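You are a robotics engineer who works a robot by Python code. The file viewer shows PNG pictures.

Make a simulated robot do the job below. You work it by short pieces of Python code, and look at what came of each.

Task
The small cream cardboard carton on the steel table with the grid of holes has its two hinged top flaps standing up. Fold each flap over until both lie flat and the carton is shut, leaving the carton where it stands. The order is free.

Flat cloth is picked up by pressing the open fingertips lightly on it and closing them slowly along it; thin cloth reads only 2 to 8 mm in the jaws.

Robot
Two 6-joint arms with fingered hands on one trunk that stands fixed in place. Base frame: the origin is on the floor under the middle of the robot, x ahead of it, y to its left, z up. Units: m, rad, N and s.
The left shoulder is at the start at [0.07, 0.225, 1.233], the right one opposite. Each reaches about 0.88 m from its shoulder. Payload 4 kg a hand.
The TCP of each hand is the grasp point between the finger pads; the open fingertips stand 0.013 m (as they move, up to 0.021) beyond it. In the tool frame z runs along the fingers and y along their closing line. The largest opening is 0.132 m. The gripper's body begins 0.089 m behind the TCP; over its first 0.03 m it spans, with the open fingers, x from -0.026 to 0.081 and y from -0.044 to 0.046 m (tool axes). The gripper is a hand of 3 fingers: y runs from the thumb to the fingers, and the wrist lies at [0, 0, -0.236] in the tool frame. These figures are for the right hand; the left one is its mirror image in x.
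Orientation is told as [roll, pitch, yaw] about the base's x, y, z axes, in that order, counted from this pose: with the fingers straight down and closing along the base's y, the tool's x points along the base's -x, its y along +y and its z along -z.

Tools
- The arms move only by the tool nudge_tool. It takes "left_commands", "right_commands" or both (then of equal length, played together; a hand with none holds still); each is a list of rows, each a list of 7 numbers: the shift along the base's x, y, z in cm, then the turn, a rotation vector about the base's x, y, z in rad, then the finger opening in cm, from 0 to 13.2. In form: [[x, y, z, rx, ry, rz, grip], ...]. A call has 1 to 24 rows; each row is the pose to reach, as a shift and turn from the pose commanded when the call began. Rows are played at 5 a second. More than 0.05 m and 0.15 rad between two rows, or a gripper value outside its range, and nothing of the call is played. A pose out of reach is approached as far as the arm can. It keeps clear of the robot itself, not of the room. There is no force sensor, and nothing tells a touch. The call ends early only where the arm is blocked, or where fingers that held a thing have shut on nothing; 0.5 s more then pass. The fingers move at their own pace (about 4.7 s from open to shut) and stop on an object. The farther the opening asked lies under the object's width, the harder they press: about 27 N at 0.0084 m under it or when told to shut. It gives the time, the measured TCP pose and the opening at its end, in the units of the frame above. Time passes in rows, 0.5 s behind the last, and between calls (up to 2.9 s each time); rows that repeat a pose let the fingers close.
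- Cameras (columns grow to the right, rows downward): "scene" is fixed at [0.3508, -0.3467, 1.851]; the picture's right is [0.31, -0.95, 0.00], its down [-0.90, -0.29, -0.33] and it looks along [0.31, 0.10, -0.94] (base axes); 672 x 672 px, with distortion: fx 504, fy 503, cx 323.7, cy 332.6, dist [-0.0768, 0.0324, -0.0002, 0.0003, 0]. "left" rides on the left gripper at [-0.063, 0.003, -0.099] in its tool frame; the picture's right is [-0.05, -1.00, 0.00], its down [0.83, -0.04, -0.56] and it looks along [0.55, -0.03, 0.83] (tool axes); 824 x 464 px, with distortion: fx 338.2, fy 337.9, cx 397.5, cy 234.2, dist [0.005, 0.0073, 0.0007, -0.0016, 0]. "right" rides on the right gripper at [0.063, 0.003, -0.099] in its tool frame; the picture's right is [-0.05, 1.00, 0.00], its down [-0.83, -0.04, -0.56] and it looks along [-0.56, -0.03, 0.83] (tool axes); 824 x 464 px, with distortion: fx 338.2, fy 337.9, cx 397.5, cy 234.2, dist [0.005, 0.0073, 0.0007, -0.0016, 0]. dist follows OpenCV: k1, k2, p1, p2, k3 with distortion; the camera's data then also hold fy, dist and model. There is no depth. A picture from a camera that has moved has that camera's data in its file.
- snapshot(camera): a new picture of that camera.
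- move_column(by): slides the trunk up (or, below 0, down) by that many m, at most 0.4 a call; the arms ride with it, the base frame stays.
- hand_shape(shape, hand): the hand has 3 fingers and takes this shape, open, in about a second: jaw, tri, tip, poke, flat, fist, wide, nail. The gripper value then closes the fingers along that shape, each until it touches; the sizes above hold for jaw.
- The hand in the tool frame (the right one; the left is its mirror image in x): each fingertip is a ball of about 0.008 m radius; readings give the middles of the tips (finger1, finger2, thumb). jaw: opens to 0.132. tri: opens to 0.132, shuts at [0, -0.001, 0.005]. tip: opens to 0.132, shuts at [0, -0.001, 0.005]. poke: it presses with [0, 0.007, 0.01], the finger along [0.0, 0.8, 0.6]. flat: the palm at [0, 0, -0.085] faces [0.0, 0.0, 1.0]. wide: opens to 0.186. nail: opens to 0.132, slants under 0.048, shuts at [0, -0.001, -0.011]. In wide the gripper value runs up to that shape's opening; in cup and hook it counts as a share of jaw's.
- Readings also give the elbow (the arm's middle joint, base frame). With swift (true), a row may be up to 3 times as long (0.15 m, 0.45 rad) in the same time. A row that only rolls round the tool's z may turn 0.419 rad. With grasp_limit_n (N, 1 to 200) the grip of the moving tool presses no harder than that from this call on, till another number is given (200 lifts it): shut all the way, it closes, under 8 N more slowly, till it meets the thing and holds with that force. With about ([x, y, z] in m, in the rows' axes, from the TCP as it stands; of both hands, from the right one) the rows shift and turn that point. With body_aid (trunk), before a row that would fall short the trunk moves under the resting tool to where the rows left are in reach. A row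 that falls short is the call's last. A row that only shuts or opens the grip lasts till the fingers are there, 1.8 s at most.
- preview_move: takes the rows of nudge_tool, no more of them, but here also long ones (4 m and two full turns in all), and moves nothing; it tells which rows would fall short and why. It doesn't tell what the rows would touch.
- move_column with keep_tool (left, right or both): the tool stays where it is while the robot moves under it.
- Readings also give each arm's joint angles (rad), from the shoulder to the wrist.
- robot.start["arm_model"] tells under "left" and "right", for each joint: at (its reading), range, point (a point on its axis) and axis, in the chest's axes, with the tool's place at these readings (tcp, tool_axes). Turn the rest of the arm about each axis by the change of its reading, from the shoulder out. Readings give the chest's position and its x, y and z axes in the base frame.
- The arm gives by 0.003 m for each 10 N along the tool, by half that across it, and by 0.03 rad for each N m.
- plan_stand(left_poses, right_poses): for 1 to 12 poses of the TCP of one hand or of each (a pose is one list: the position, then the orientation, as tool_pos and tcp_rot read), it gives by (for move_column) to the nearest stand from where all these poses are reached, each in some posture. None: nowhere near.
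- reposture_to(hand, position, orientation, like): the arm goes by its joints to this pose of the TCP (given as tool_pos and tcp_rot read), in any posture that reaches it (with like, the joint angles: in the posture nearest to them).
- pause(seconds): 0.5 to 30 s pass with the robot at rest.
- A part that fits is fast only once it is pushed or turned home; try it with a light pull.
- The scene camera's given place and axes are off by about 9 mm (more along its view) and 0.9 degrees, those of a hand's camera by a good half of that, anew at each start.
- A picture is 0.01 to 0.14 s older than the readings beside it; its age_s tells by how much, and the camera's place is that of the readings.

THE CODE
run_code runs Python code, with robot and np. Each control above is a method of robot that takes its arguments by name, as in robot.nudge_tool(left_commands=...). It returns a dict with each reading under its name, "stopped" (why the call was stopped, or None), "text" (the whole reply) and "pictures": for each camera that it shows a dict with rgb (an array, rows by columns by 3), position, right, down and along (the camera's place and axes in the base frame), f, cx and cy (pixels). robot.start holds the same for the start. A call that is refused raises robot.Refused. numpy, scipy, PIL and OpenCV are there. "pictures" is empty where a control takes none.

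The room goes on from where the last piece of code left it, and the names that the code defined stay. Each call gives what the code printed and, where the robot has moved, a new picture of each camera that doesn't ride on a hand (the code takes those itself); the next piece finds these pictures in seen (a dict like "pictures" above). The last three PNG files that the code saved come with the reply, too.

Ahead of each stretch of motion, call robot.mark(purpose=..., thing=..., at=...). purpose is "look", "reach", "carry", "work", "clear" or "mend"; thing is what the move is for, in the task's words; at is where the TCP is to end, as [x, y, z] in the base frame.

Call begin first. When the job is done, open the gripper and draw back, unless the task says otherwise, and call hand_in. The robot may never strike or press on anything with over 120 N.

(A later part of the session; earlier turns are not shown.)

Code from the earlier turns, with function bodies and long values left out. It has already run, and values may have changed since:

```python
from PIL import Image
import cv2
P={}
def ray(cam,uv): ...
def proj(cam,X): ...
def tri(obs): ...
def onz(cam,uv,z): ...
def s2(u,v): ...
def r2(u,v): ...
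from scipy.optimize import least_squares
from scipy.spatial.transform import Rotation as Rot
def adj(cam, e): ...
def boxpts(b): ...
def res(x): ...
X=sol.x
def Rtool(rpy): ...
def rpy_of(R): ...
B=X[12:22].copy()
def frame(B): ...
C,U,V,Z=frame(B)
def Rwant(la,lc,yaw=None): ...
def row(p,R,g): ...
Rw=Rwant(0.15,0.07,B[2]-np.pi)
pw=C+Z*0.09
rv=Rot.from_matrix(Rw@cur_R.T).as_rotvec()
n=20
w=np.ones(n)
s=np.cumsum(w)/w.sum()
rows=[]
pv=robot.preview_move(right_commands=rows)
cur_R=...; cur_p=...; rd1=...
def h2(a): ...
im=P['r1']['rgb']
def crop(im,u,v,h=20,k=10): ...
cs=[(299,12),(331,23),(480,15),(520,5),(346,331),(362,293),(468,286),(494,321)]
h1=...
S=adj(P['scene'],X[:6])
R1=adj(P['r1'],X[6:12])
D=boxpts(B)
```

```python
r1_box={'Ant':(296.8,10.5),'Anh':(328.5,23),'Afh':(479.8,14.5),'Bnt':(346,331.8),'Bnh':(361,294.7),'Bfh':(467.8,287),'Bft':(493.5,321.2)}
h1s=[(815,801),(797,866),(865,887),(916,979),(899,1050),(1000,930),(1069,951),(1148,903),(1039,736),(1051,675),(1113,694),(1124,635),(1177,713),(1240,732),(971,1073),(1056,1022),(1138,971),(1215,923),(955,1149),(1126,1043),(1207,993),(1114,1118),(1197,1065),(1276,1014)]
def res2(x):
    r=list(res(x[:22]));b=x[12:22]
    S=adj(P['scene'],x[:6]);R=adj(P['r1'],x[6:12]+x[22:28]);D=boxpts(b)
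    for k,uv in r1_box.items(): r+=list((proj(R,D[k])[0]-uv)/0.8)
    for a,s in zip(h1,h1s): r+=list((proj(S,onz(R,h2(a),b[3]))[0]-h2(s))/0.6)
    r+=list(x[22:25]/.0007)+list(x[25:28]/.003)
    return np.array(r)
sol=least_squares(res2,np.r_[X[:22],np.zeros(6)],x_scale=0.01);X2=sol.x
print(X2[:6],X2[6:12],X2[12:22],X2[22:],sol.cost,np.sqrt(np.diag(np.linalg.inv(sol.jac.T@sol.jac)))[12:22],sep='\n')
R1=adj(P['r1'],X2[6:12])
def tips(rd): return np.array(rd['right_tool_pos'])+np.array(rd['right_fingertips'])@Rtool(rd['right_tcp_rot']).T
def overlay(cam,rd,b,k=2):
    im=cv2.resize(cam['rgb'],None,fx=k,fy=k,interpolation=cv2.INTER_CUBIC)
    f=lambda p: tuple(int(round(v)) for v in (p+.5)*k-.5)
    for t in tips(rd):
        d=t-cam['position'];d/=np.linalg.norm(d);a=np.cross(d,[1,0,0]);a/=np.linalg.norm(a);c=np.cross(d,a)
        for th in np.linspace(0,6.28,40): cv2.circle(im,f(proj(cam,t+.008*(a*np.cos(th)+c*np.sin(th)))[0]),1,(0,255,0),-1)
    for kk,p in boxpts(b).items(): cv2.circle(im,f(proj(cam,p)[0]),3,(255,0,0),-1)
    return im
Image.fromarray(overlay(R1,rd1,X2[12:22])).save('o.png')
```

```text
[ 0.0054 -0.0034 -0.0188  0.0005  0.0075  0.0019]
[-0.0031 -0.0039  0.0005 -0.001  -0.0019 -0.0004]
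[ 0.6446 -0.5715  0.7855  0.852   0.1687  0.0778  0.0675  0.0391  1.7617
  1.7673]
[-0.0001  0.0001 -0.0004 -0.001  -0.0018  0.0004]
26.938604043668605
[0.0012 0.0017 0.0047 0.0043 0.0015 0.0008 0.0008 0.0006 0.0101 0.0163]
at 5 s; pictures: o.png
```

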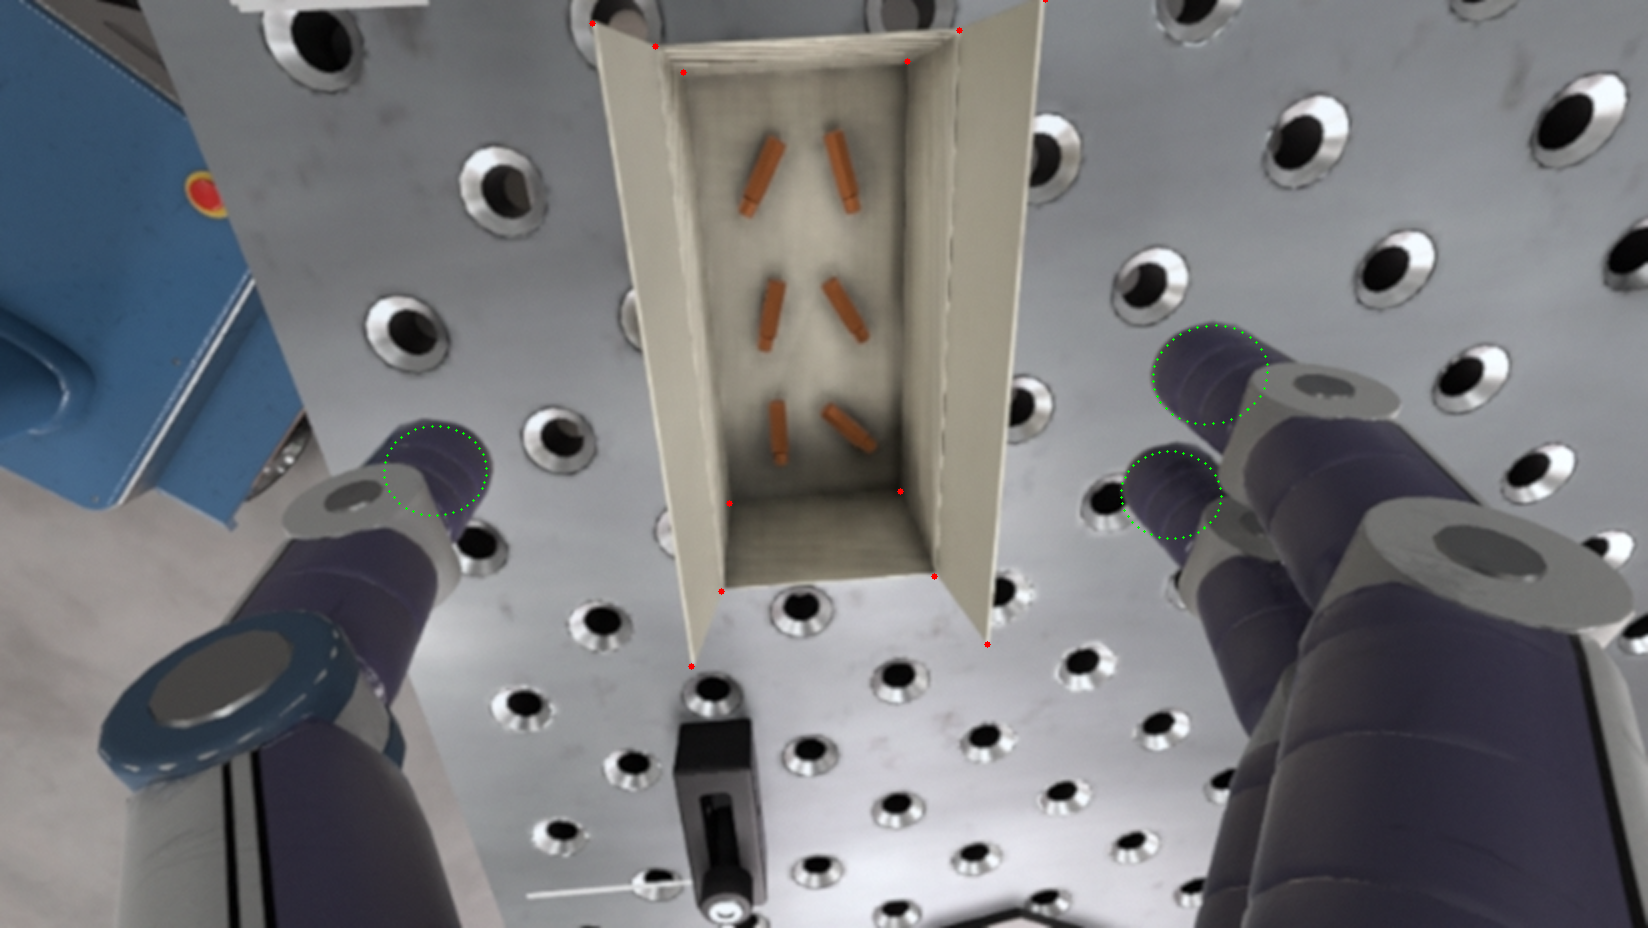

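```python
B=X2[12:22].copy();C,U,V,Z=frame(B)
hw=np.array([onz(R1,h2(a),B[3]) for a in h1]);print('pitch',np.linalg.norm(hw[2]-hw[0]),np.linalg.norm(hw[13]-hw[3]),np.linalg.norm(hw[13]-hw[9])/3*2**.5)
pw=C+Z*0.033
p0=cur_p.copy();rows=[]
for t in [0.08,0.25,0.45,0.65,0.82,0.94,1]:
    a=min(1,t/0.55)
    rows.append(row(p0+(pw-p0)*np.array([a,a,t]),Rw,0.115-0.006*t))
pv=robot.preview_move(right_commands=rows+[row(C+Z*0.008,Rw,0.02)]);print(pv['text'])
if pv['text'].startswith('every row'):
    robot.mark(purpose='reach',thing='top flaps of the carton',at=list(map(float,pw)))
    r=robot.nudge_tool(right_commands=rows);print(r['text'])
    cur_p,cur_R=pw.copy(),Rw.copy()
    P['r2']=robot.snapshot(camera='right')['pictures']['right'];rd2=r
    Image.fromarray(overlay(adj(P['r2'],X2[6:12]),rd2,B)).save('o.png')
```

```text
pitch 0.09818270910753199 0.4491420480035196 0.09937057242929823
right hand would fall short: row 4, 5, 6, 7, 8 (row 4: the arm is stretched; short by 0.014 m and 0.0 rad; no clear posture reaches the last pose from here; it does with the tool turned by [-0.175, -0.192, -0.035] rad about the base axes; with body_aid the robot looks for a place from which the rows are in reach)
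right fingertips at the last pose, as now bent (base frame): [[0.698, -0.609, 0.93], [0.682, -0.626, 0.927], [0.596, -0.524, 0.92]]
at 5 s; pictures: scene
```

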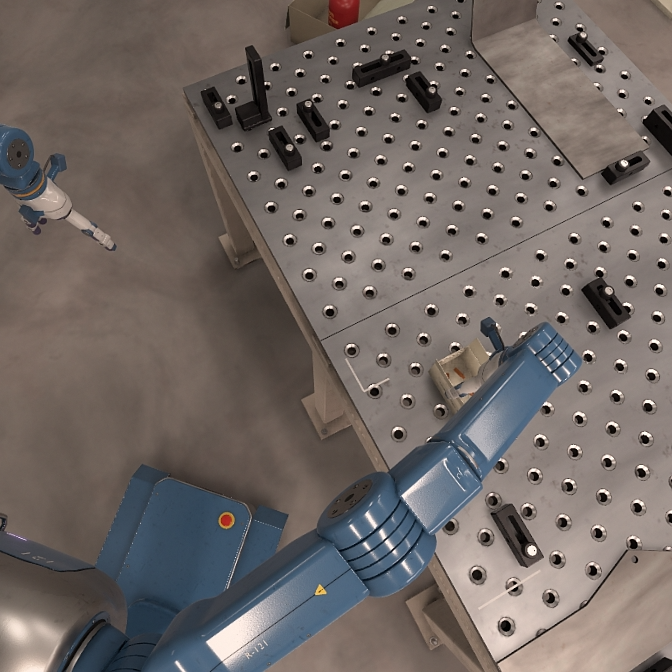

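```python
for la,lc in [(0.15,0.09),(0.15,0.10),(0.15,0.11),(0.15,0.12),(0.2,0.08),(0.2,0.09),(0.2,0.1),(0.2,0.11),(0.25,0.08),(0.25,0.1)]:
    R=Rwant(la,lc,B[2]-np.pi)
    r=robot.preview_move(right_commands=[row(C+Z*h,R,0.11) for h in (0.06,0.033,0.012,0.003)])
    print(la,lc,r['text'].split('\n')[0][:200])
```

```text
0.15 0.09 right hand would fall short: row 4 (row 4: the arm is stretched; short by 0.009 m and 0.0 rad; the last pose is in reach with the trunk moved by -0.05 m; with body_aid the robot looks for a place from
0.15 0.1 every row is in reach
0.15 0.11 every row is in reach
0.15 0.12 every row is in reach
0.2 0.08 right hand would fall short: row 4 (row 4: the arm is stretched; short by 0.009 m and 0.0 rad; the last pose is in reach with the trunk moved by -0.05 m; with body_aid the robot looks for a place from
0.2 0.09 every row is in reach
0.2 0.1 every row is in reach
0.2 0.11 every row is in reach
0.25 0.08 every row is in reach
0.25 0.1 every row is in reach
at 5 s; pictures: scene
```

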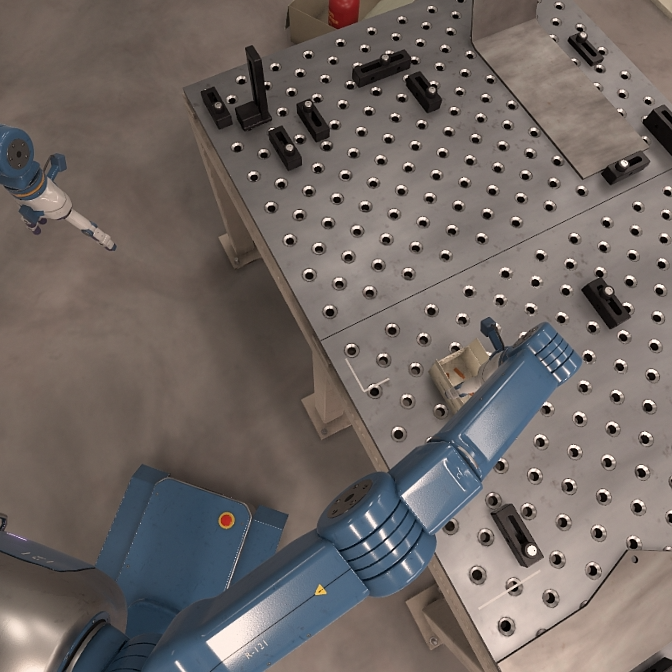

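```python
Rw=Rwant(0.2,0.10,B[2]-np.pi)
pw=C+Z*0.033
p0=cur_p.copy();rows=[];rv=Rot.from_matrix(Rw@cur_R.T).as_rotvec()
for t in [0.08,0.25,0.45,0.65,0.82,0.94,1]:
    a=min(1,t/0.55)
    rows.append(row(p0+(pw-p0)*np.array([a,a,t]),Rot.from_rotvec(rv*a).as_matrix()@cur_R,0.109))
pv=robot.preview_move(right_commands=rows+[row(C+Z*0.008,Rw,0.02)]);print(pv['text'])
if pv['text'].startswith('every row'):
    robot.mark(purpose='reach',thing='top flaps of the carton',at=list(map(float,pw)))
    r=robot.nudge_tool(right_commands=rows);print(r['text'])
    cur_p,cur_R=pw.copy(),Rw.copy()
    P['r2']=robot.snapshot(camera='right')['pictures']['right'];rd2=r
    Image.fromarray(overlay(adj(P['r2'],X2[6:12]),rd2,B)).save('o.png')
    print(pw,rpy_of(Rw))
```

```text
every row is in reach
right fingertips at the last pose, as now bent (base frame): [[0.698, -0.609, 0.933], [0.682, -0.626, 0.928], [0.597, -0.524, 0.918]]
time_s: 6.6
left_tool_pos: [0.6599, 0.2256, 1.0758]
left_tcp_rot: [0.003, 0.003, 0.001]
left_width: 0.1319
left_shape: jaw
left_fingertips: [[-0.0124, 0.0733, 0.0056], [0.0127, 0.0733, 0.0046], [0.0, -0.0744, 0.004]]
left_joint angles: [2.295, 0.0, 0.0, 1.134, -0.002, -1.143, 1.573]
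left_elbow: [0.3295, 0.2248, 1.4246]
right_tool_pos: [0.6453, -0.5704, 0.9532]
right_tcp_rot: [0.088, 0.189, -2.338]
right_width: 0.1079
right_shape: jaw
right_fingertips: [[0.0125, 0.0627, 0.0058], [-0.0125, 0.0619, 0.0058], [0.0001, -0.0632, 0.0046]]
right_joint angles: [1.909, 0.663, 0.0, 0.67, -0.023, -1.045, 0.14]
right_elbow: [0.3218, -0.4237, 1.2887]
right joints allow a turn about the tool's z of: [2.793, -3.142]
trunk travel left (down, up): [-0.766, 0.074]
chest position: [0.0231, -0.0003, 1.2337]
chest axes: [[0.9998, 0.0, -0.0193], [0.0, 1.0, 0.0001], [0.0193, -0.0001, 0.9998]]
[ 0.6446 -0.5715  0.9525] [ 0.102   0.199  -2.3359]
at 7 s; pictures: scene, o.png
```

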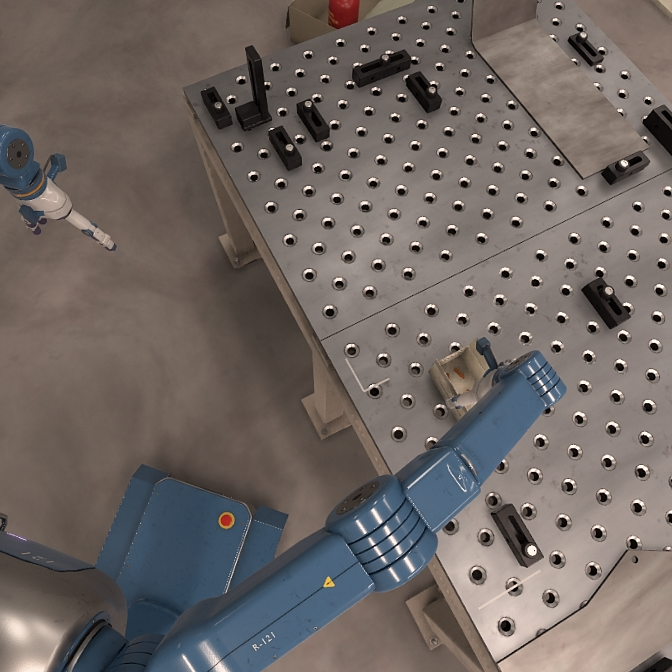

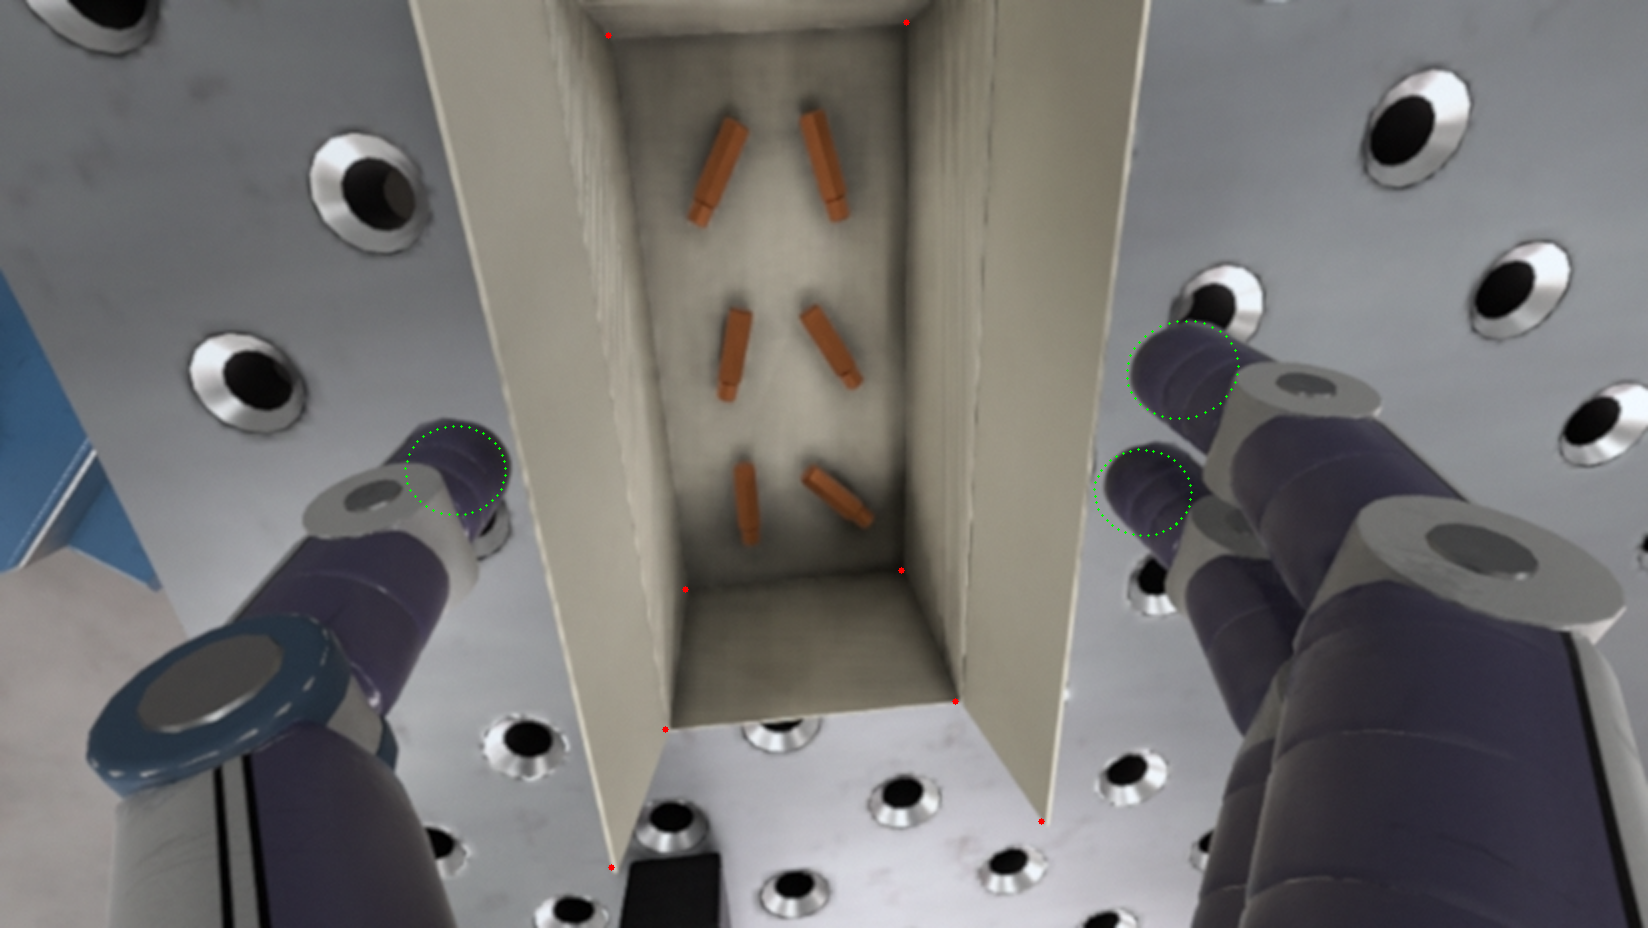

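```python
rows=[]
gs=np.linspace(0.109,0.022,17)[1:]
for g in gs:
    h=np.interp(g,[0.022,0.028,0.04,0.06,0.11],[0.023,0.025,0.0275,0.0285,0.028])
    pw=C+Z*(h+0.005)
    rows.append(row(pw,Rw,g))
robot.mark(purpose='work',thing='top flaps of the carton',at=list(map(float,pw)))
r=robot.nudge_tool(right_commands=rows,grasp_limit_n=10);print(r['stopped'],r['text'])
cur_p=pw.copy()
P['r3']=robot.snapshot(camera='right')['pictures']['right'];rd3=r
Image.fromarray(overlay(adj(P['r3'],X2[6:12]),rd3,B)).save('o.png')
print((tips(r)-C)@np.stack([U,V,Z],1))
```

```text
None time_s: 13.0
left_tool_pos: [0.6601, 0.2255, 1.0756]
left_tcp_rot: [0.003, 0.003, 0.001]
left_width: 0.1319
left_shape: jaw
left_fingertips: [[-0.0124, 0.0733, 0.0056], [0.0127, 0.0733, 0.0046], [0.0, -0.0744, 0.004]]
left_joint angles: [2.295, 0.0, 0.0, 1.134, -0.002, -1.143, 1.573]
left_elbow: [0.3295, 0.2248, 1.4246]
right_tool_pos: [0.6452, -0.5729, 0.948]
right_tcp_rot: [0.084, 0.19, -2.332]
right_width: 0.0207
right_shape: jaw
right_fingertips: [[0.0125, 0.0179, 0.0051], [-0.0129, 0.0198, 0.0046], [-0.0003, -0.0167, 0.003]]
right_joint angles: [1.88, 0.661, 0.0, 0.635, 0.003, -1.058, 0.12]
right_elbow: [0.3203, -0.4206, 1.2819]
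right joints allow a turn about the tool's z of: [2.793, -3.142]
trunk travel left (down, up): [-0.766, 0.074]
chest position: [0.0233, -0.0004, 1.2337]
chest axes: [[0.9998, 0.0, -0.0195], [0.0, 1.0, 0.0001], [0.0195, -0.0001, 0.9998]]
[[ 0.0128 -0.0194  0.0274]
 [-0.0122 -0.0218  0.0232]
 [-0.0005  0.015   0.0241]]
at 13 s; pictures: scene, o.png
```

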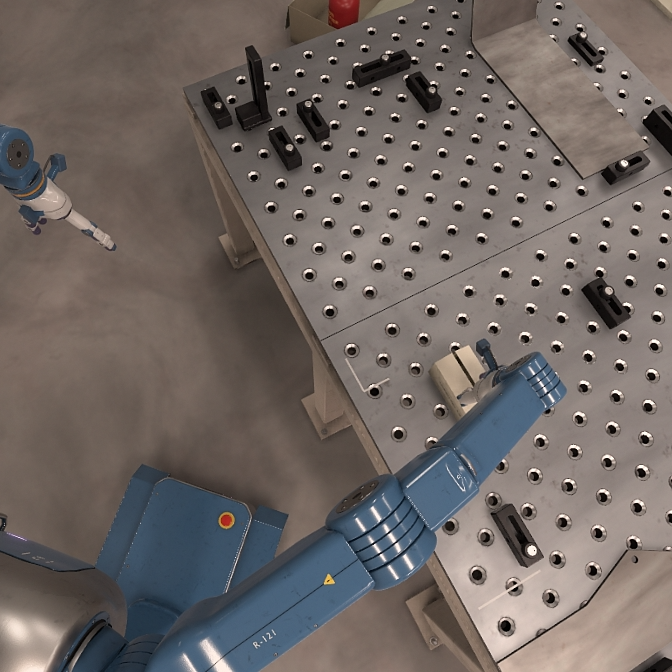

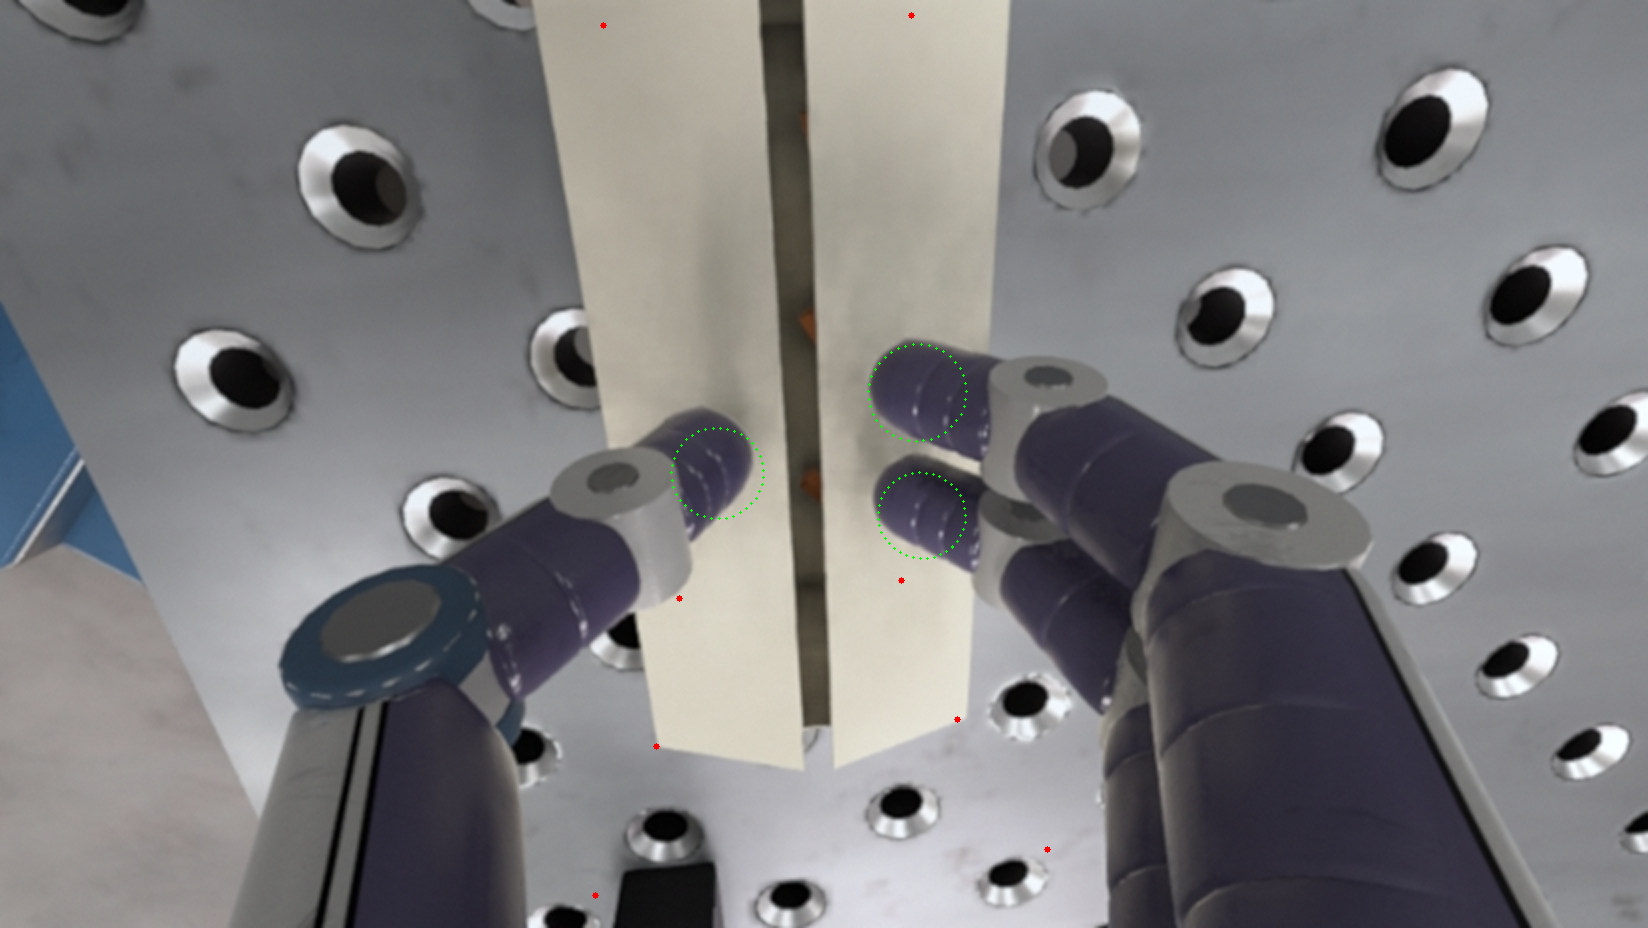

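```python
def onend(cam,uv,s=-1):
    o,d=ray(cam,uv);t=((C+s*B[4]/2*U-o)@U)/(d@U);return (o+t*d-C)@np.stack([U,V,Z],1)
c3=adj(P['r3'],X2[6:12])
q=[onend(c3,h2(a)) for a in [(657,746),(804,770),(835,768),(965,717),(818,725)]];print(np.array(q))
print(np.degrees(np.arctan2(q[1][2]-q[0][2],q[0][1]-q[1][1])),np.degrees(np.arctan2(q[2][2]-q[3][2],q[2][1]-q[3][1])))
Image.fromarray(P['r3']['rgb'][320:400,310:510]).resize((1600,640),Image.BICUBIC).save('c.png')
```

```text
[[-0.0843  0.0386  0.0002]
 [-0.0843  0.0021  0.0121]
 [-0.0843 -0.0054  0.0124]
 [-0.0843 -0.0411 -0.0003]
 [-0.0843 -0.0027 -0.0021]]
18.148160199962273 19.554875137191576
at 13 s; pictures: c.png
```

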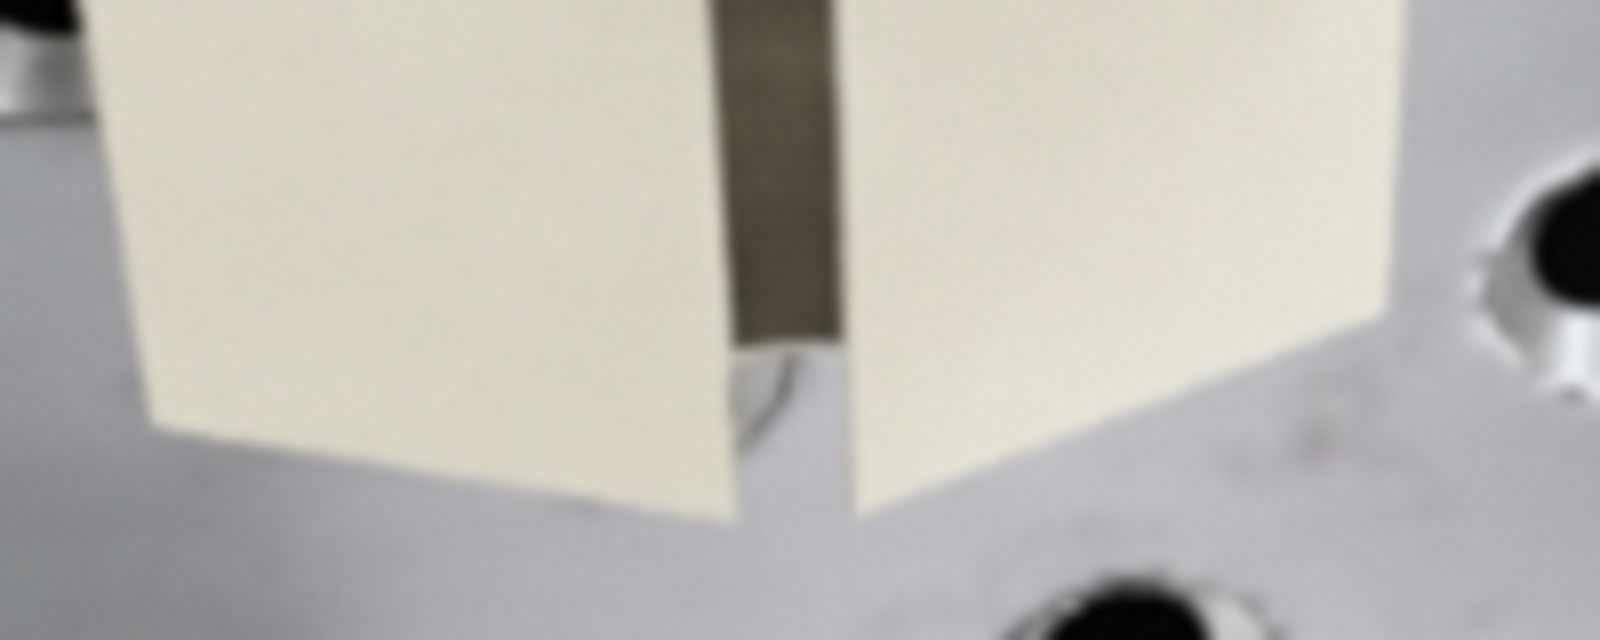

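```python
pw=cur_p-Z*0.008
rows=[row(cur_p-Z*d,Rw,0.022) for d in (0.002,0.0045,0.0065,0.008)]
robot.mark(purpose='work',thing='top flaps of the carton',at=list(map(float,pw)))
r=robot.nudge_tool(right_commands=rows);print(r['stopped'],[l for l in r['text'].split('\n') if l.startswith('right')])
cur_p=pw.copy()
sn=robot.snapshot(camera='right');P['r4']=sn['pictures']['right'];rd4=r
c4=adj(P['r4'],X2[6:12])
Image.fromarray(overlay(c4,rd4,B)).save('o.png')
Image.fromarray(P['r4']['rgb'][330:410,310:510]).resize((1600,640),Image.BICUBIC).save('c.png')
print((tips(r)-C)@np.stack([U,V,Z],1))
```

```text
None ['right_tool_pos: [0.6442, -0.5724, 0.9399]', 'right_tcp_rot: [0.083, 0.19, -2.336]', 'right_width: 0.0218', 'right_shape: jaw', 'right_fingertips: [[0.0125, 0.0179, 0.0051], [-0.0129, 0.0198, 0.0046], [0.0001, -0.0194, 0.0041]]', 'right_joint angles: [1.855, 0.658, 0.0, 0.623, 0.021, -1.052, 0.113]', 'right_elbow: [0.3269, -0.4228, 1.2776]', "right joints allow a turn about the tool's z of: [2.793, -3.142]"]
[[ 0.0124 -0.0184  0.0192]
 [-0.0127 -0.0207  0.0151]
 [-0.0002  0.0187  0.0148]]
at 14 s; pictures: scene, o.png, c.png
```

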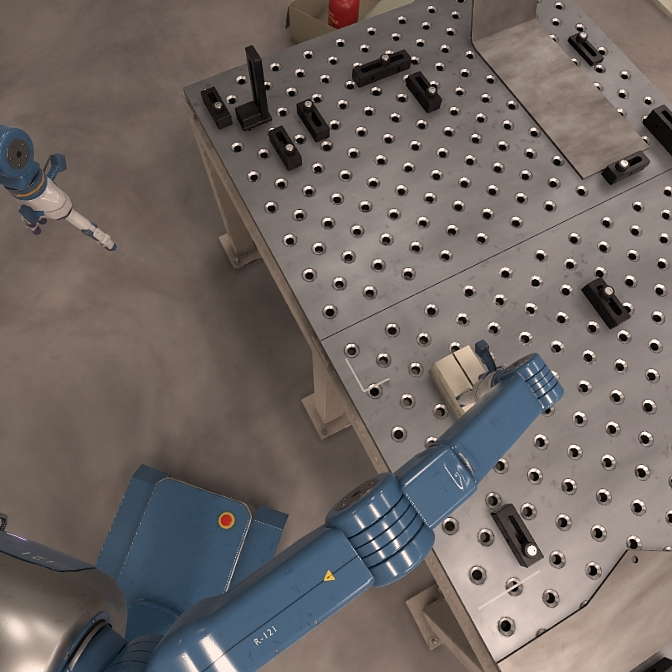

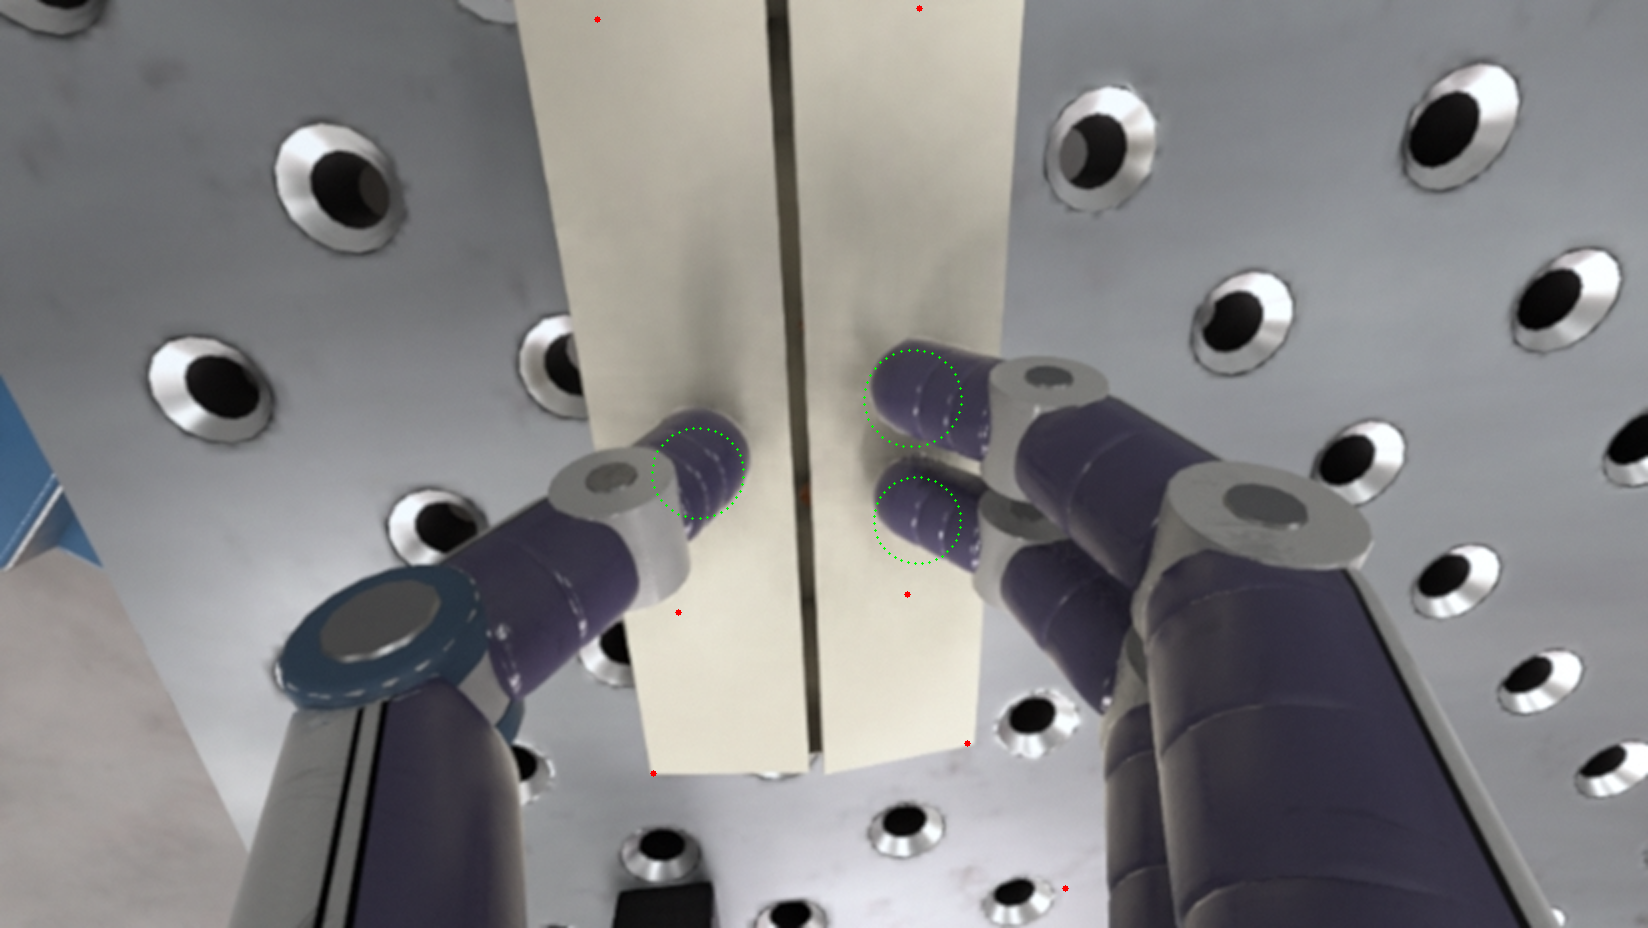

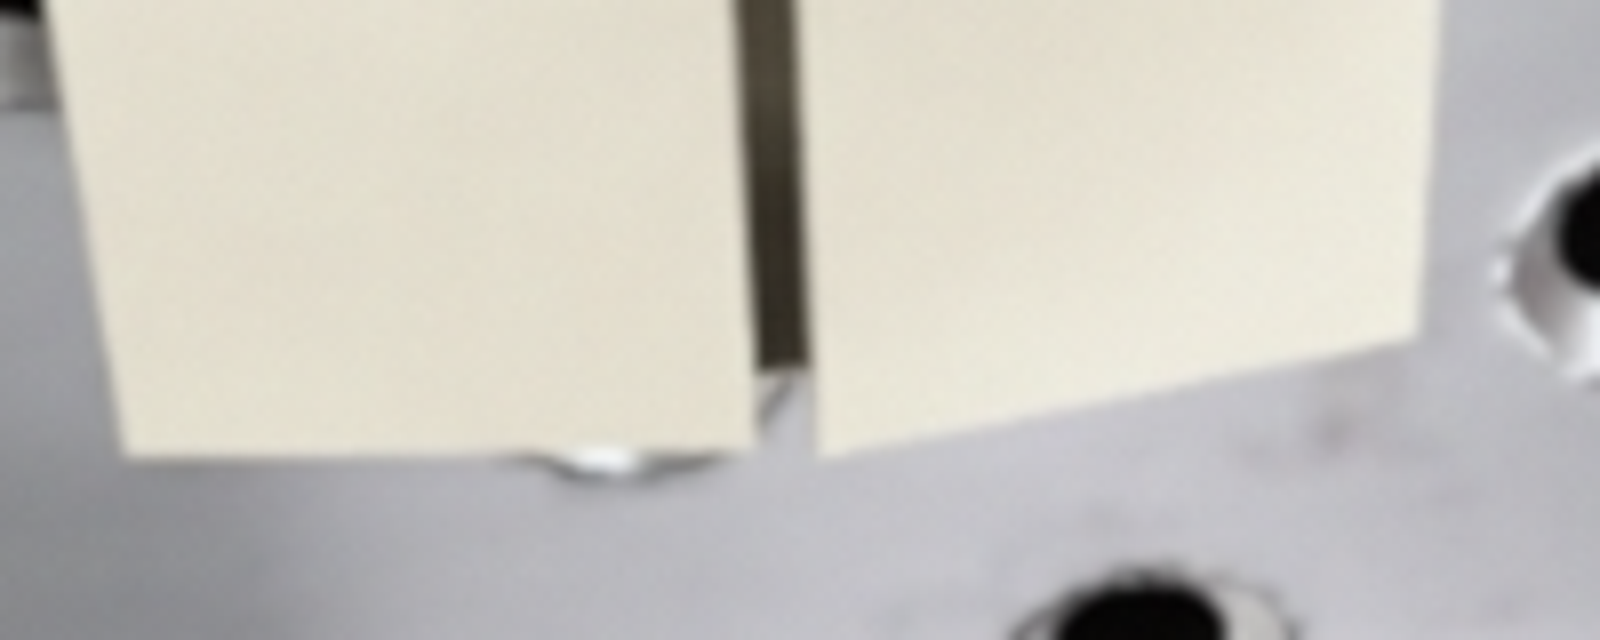

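```python
def angs(cam,pts,u0,v0,k=8):
    q=[onend(cam,(u0+(a+.5)/k-.5,v0+(b+.5)/k-.5)) for a,b in pts];print(np.array(q))
    print(np.degrees(np.arctan2(q[1][2]-q[0][2],q[0][1]-q[1][1])),np.degrees(np.arctan2(q[2][2]-q[3][2],q[2][1]-q[3][1])))
angs(c4,[(125,458),(758,447),(818,459),(1418,336)],310,330)
pw=cur_p-Z*0.0035
rows=[row(cur_p-Z*d,Rw,0.022) for d in (0.0015,0.0028,0.0035)]
robot.mark(purpose='work',thing='top flaps of the carton',at=list(map(float,pw)))
r=robot.nudge_tool(right_commands=rows);print(r['stopped'],[l for l in r['text'].split('\n') if l.startswith('right')])
cur_p=pw.copy();print(pw)
sn=robot.snapshot(camera='right');P['r5']=sn['pictures']['right'];rd5=r
c5=adj(P['r5'],X2[6:12])
Image.fromarray(overlay(c5,rd5,B)).save('o.png')
Image.fromarray(P['r5']['rgb'][330:410,310:510]).resize((1600,640),Image.BICUBIC).save('c.png')
print((tips(r)-C)@np.stack([U,V,Z],1))
```

```text
[[-0.0843  0.0394  0.0004]
 [-0.0843  0.0011  0.0041]
 [-0.0843 -0.0024  0.0054]
 [-0.0843 -0.0405  0.0002]]
5.497442588647988 7.702869897706407
None ['right_tool_pos: [0.6429, -0.5718, 0.9377]', 'right_tcp_rot: [0.083, 0.19, -2.336]', 'right_width: 0.0218', 'right_shape: jaw', 'right_fingertips: [[0.0125, 0.0179, 0.0051], [-0.0129, 0.0198, 0.0046], [-0.0001, -0.0189, 0.0043]]', 'right_joint angles: [1.854, 0.66, 0.0, 0.63, 0.023, -1.044, 0.112]', 'right_elbow: [0.3208, -0.4231, 1.275]', "right joints allow a turn about the tool's z of: [2.793, -3.142]"]
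[ 0.6446 -0.5715  0.936 ]
[[ 0.0119 -0.017   0.017 ]
 [-0.0132 -0.0194  0.0129]
 [-0.0008  0.0195  0.0124]]
at 15 s; pictures: scene, o.png, c.png
```

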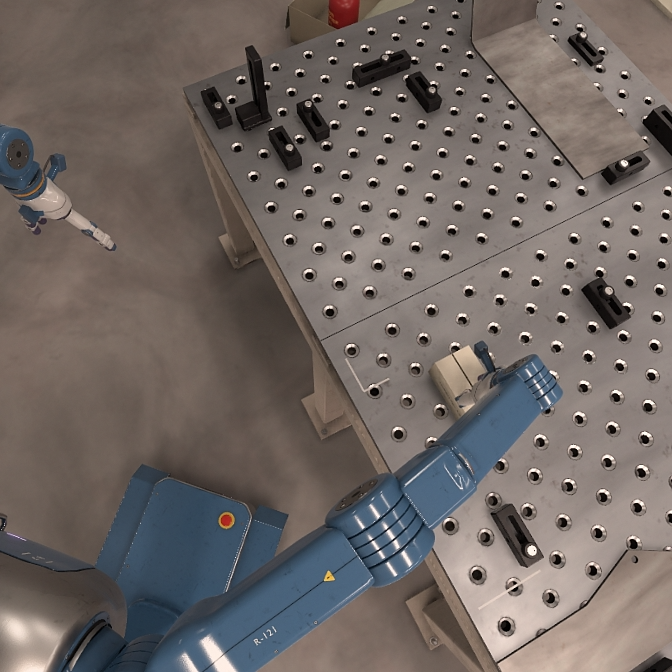

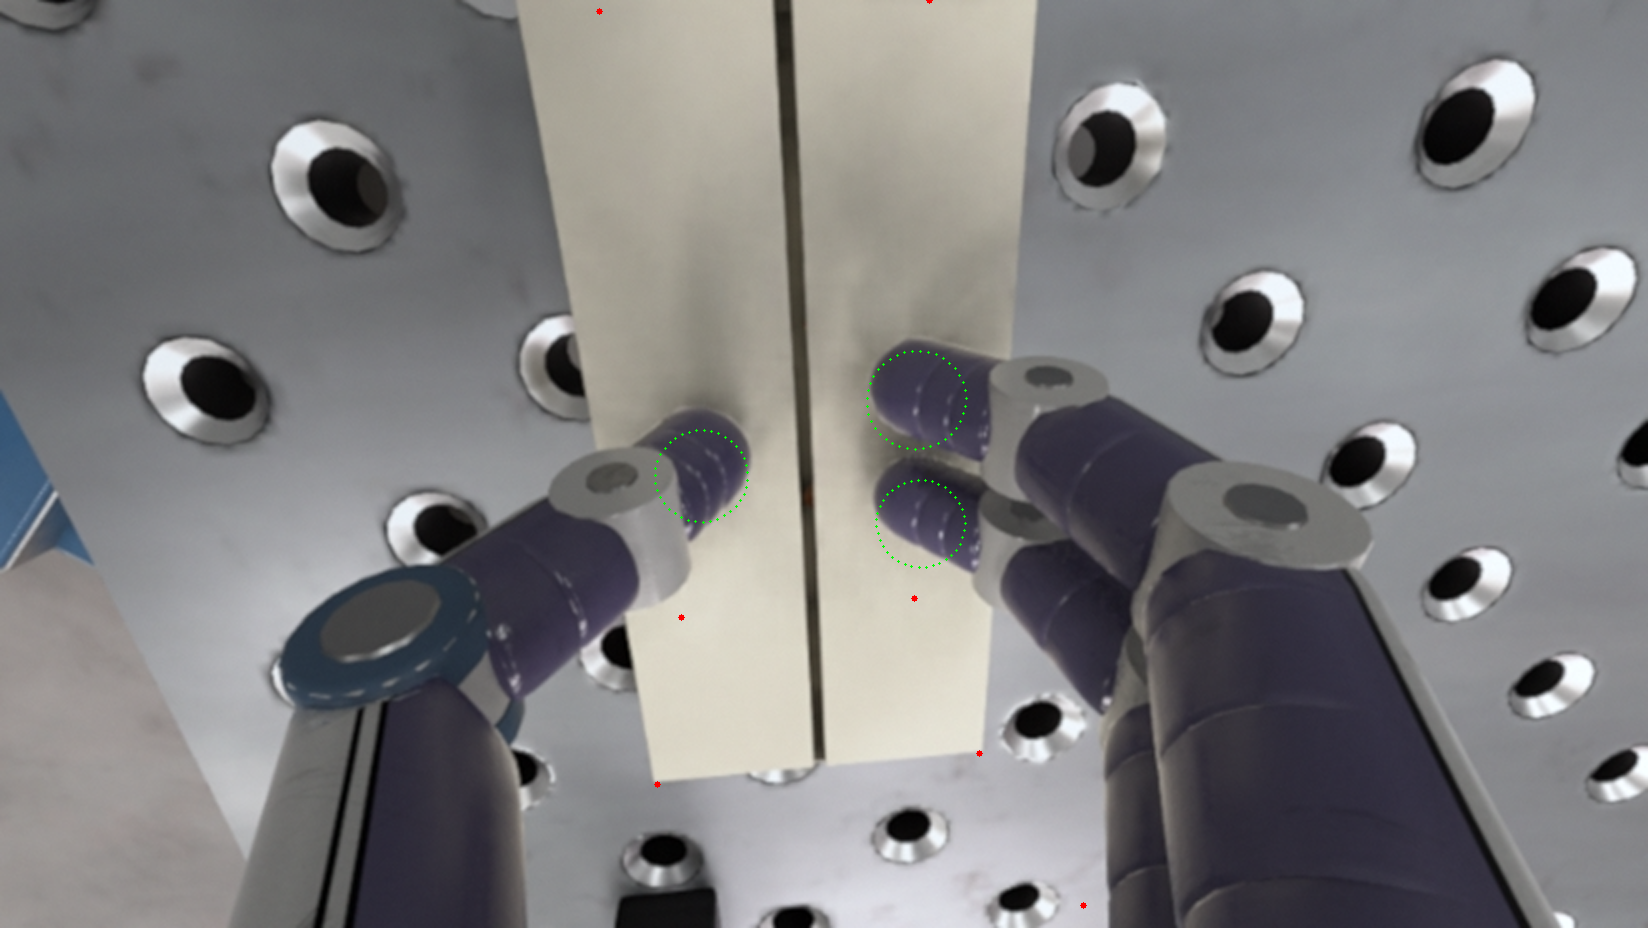

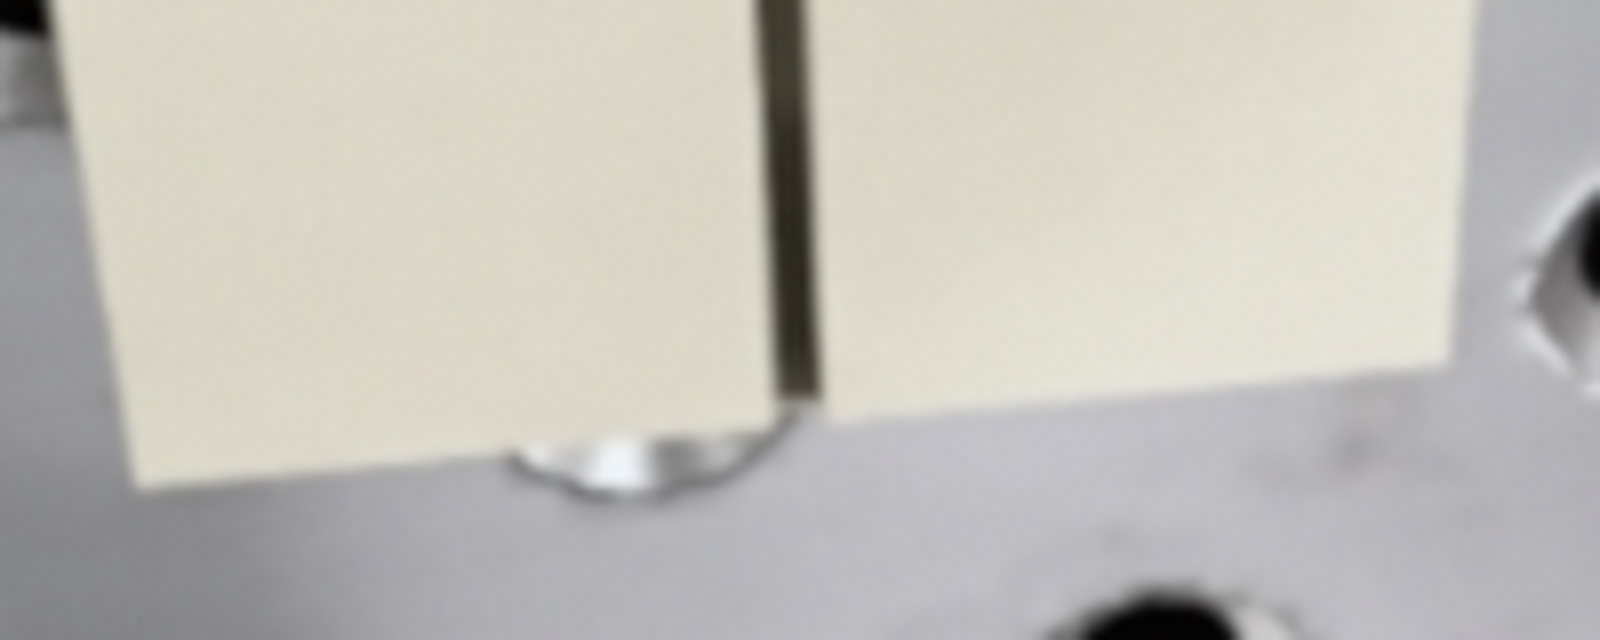

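```python
angs(c5,[(135,491),(778,428),(825,424),(1450,363)],310,330)
pw=cur_p+Z*0.035
rows=[row(cur_p+Z*d,Rw,0.022) for d in (0.004,0.012,0.024,0.035)]
robot.mark(purpose='clear',thing='carton',at=list(map(float,pw)))
r=robot.nudge_tool(right_commands=rows);print(r['stopped'],[l for l in r['text'].split('\n') if l.startswith('right')])
cur_p=pw.copy()
sn=robot.snapshot(camera='right');P['r6']=sn['pictures']['right'];rd6=r
c6=adj(P['r6'],X2[6:12])
Image.fromarray(overlay(c6,rd6,B)).save('o.png')
Image.fromarray(P['r6']['rgb'][290:370,310:510]).resize((1600,640),Image.BICUBIC).save('c.png')
```

```text
[[-0.0843  0.0399 -0.0004]
 [-0.0843  0.0015 -0.0006]
 [-0.0843 -0.0014 -0.0005]
 [-0.0843 -0.0398 -0.0007]]
-0.18320112498335647 0.30631638009156453
None ['right_tool_pos: [0.6426, -0.5707, 0.9724]', 'right_tcp_rot: [0.085, 0.192, -2.334]', 'right_width: 0.0229', 'right_shape: jaw', 'right_fingertips: [[0.0125, 0.0179, 0.0051], [-0.0129, 0.0198, 0.0046], [-0.0001, -0.0198, 0.0036]]', 'right_joint angles: [1.963, 0.67, 0.0, 0.691, -0.058, -1.068, 0.147]', 'right_elbow: [0.3142, -0.4248, 1.303]', "right joints allow a turn about the tool's z of: [2.793, -3.142]"]
at 17 s; pictures: scene, o.png, c.png
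```

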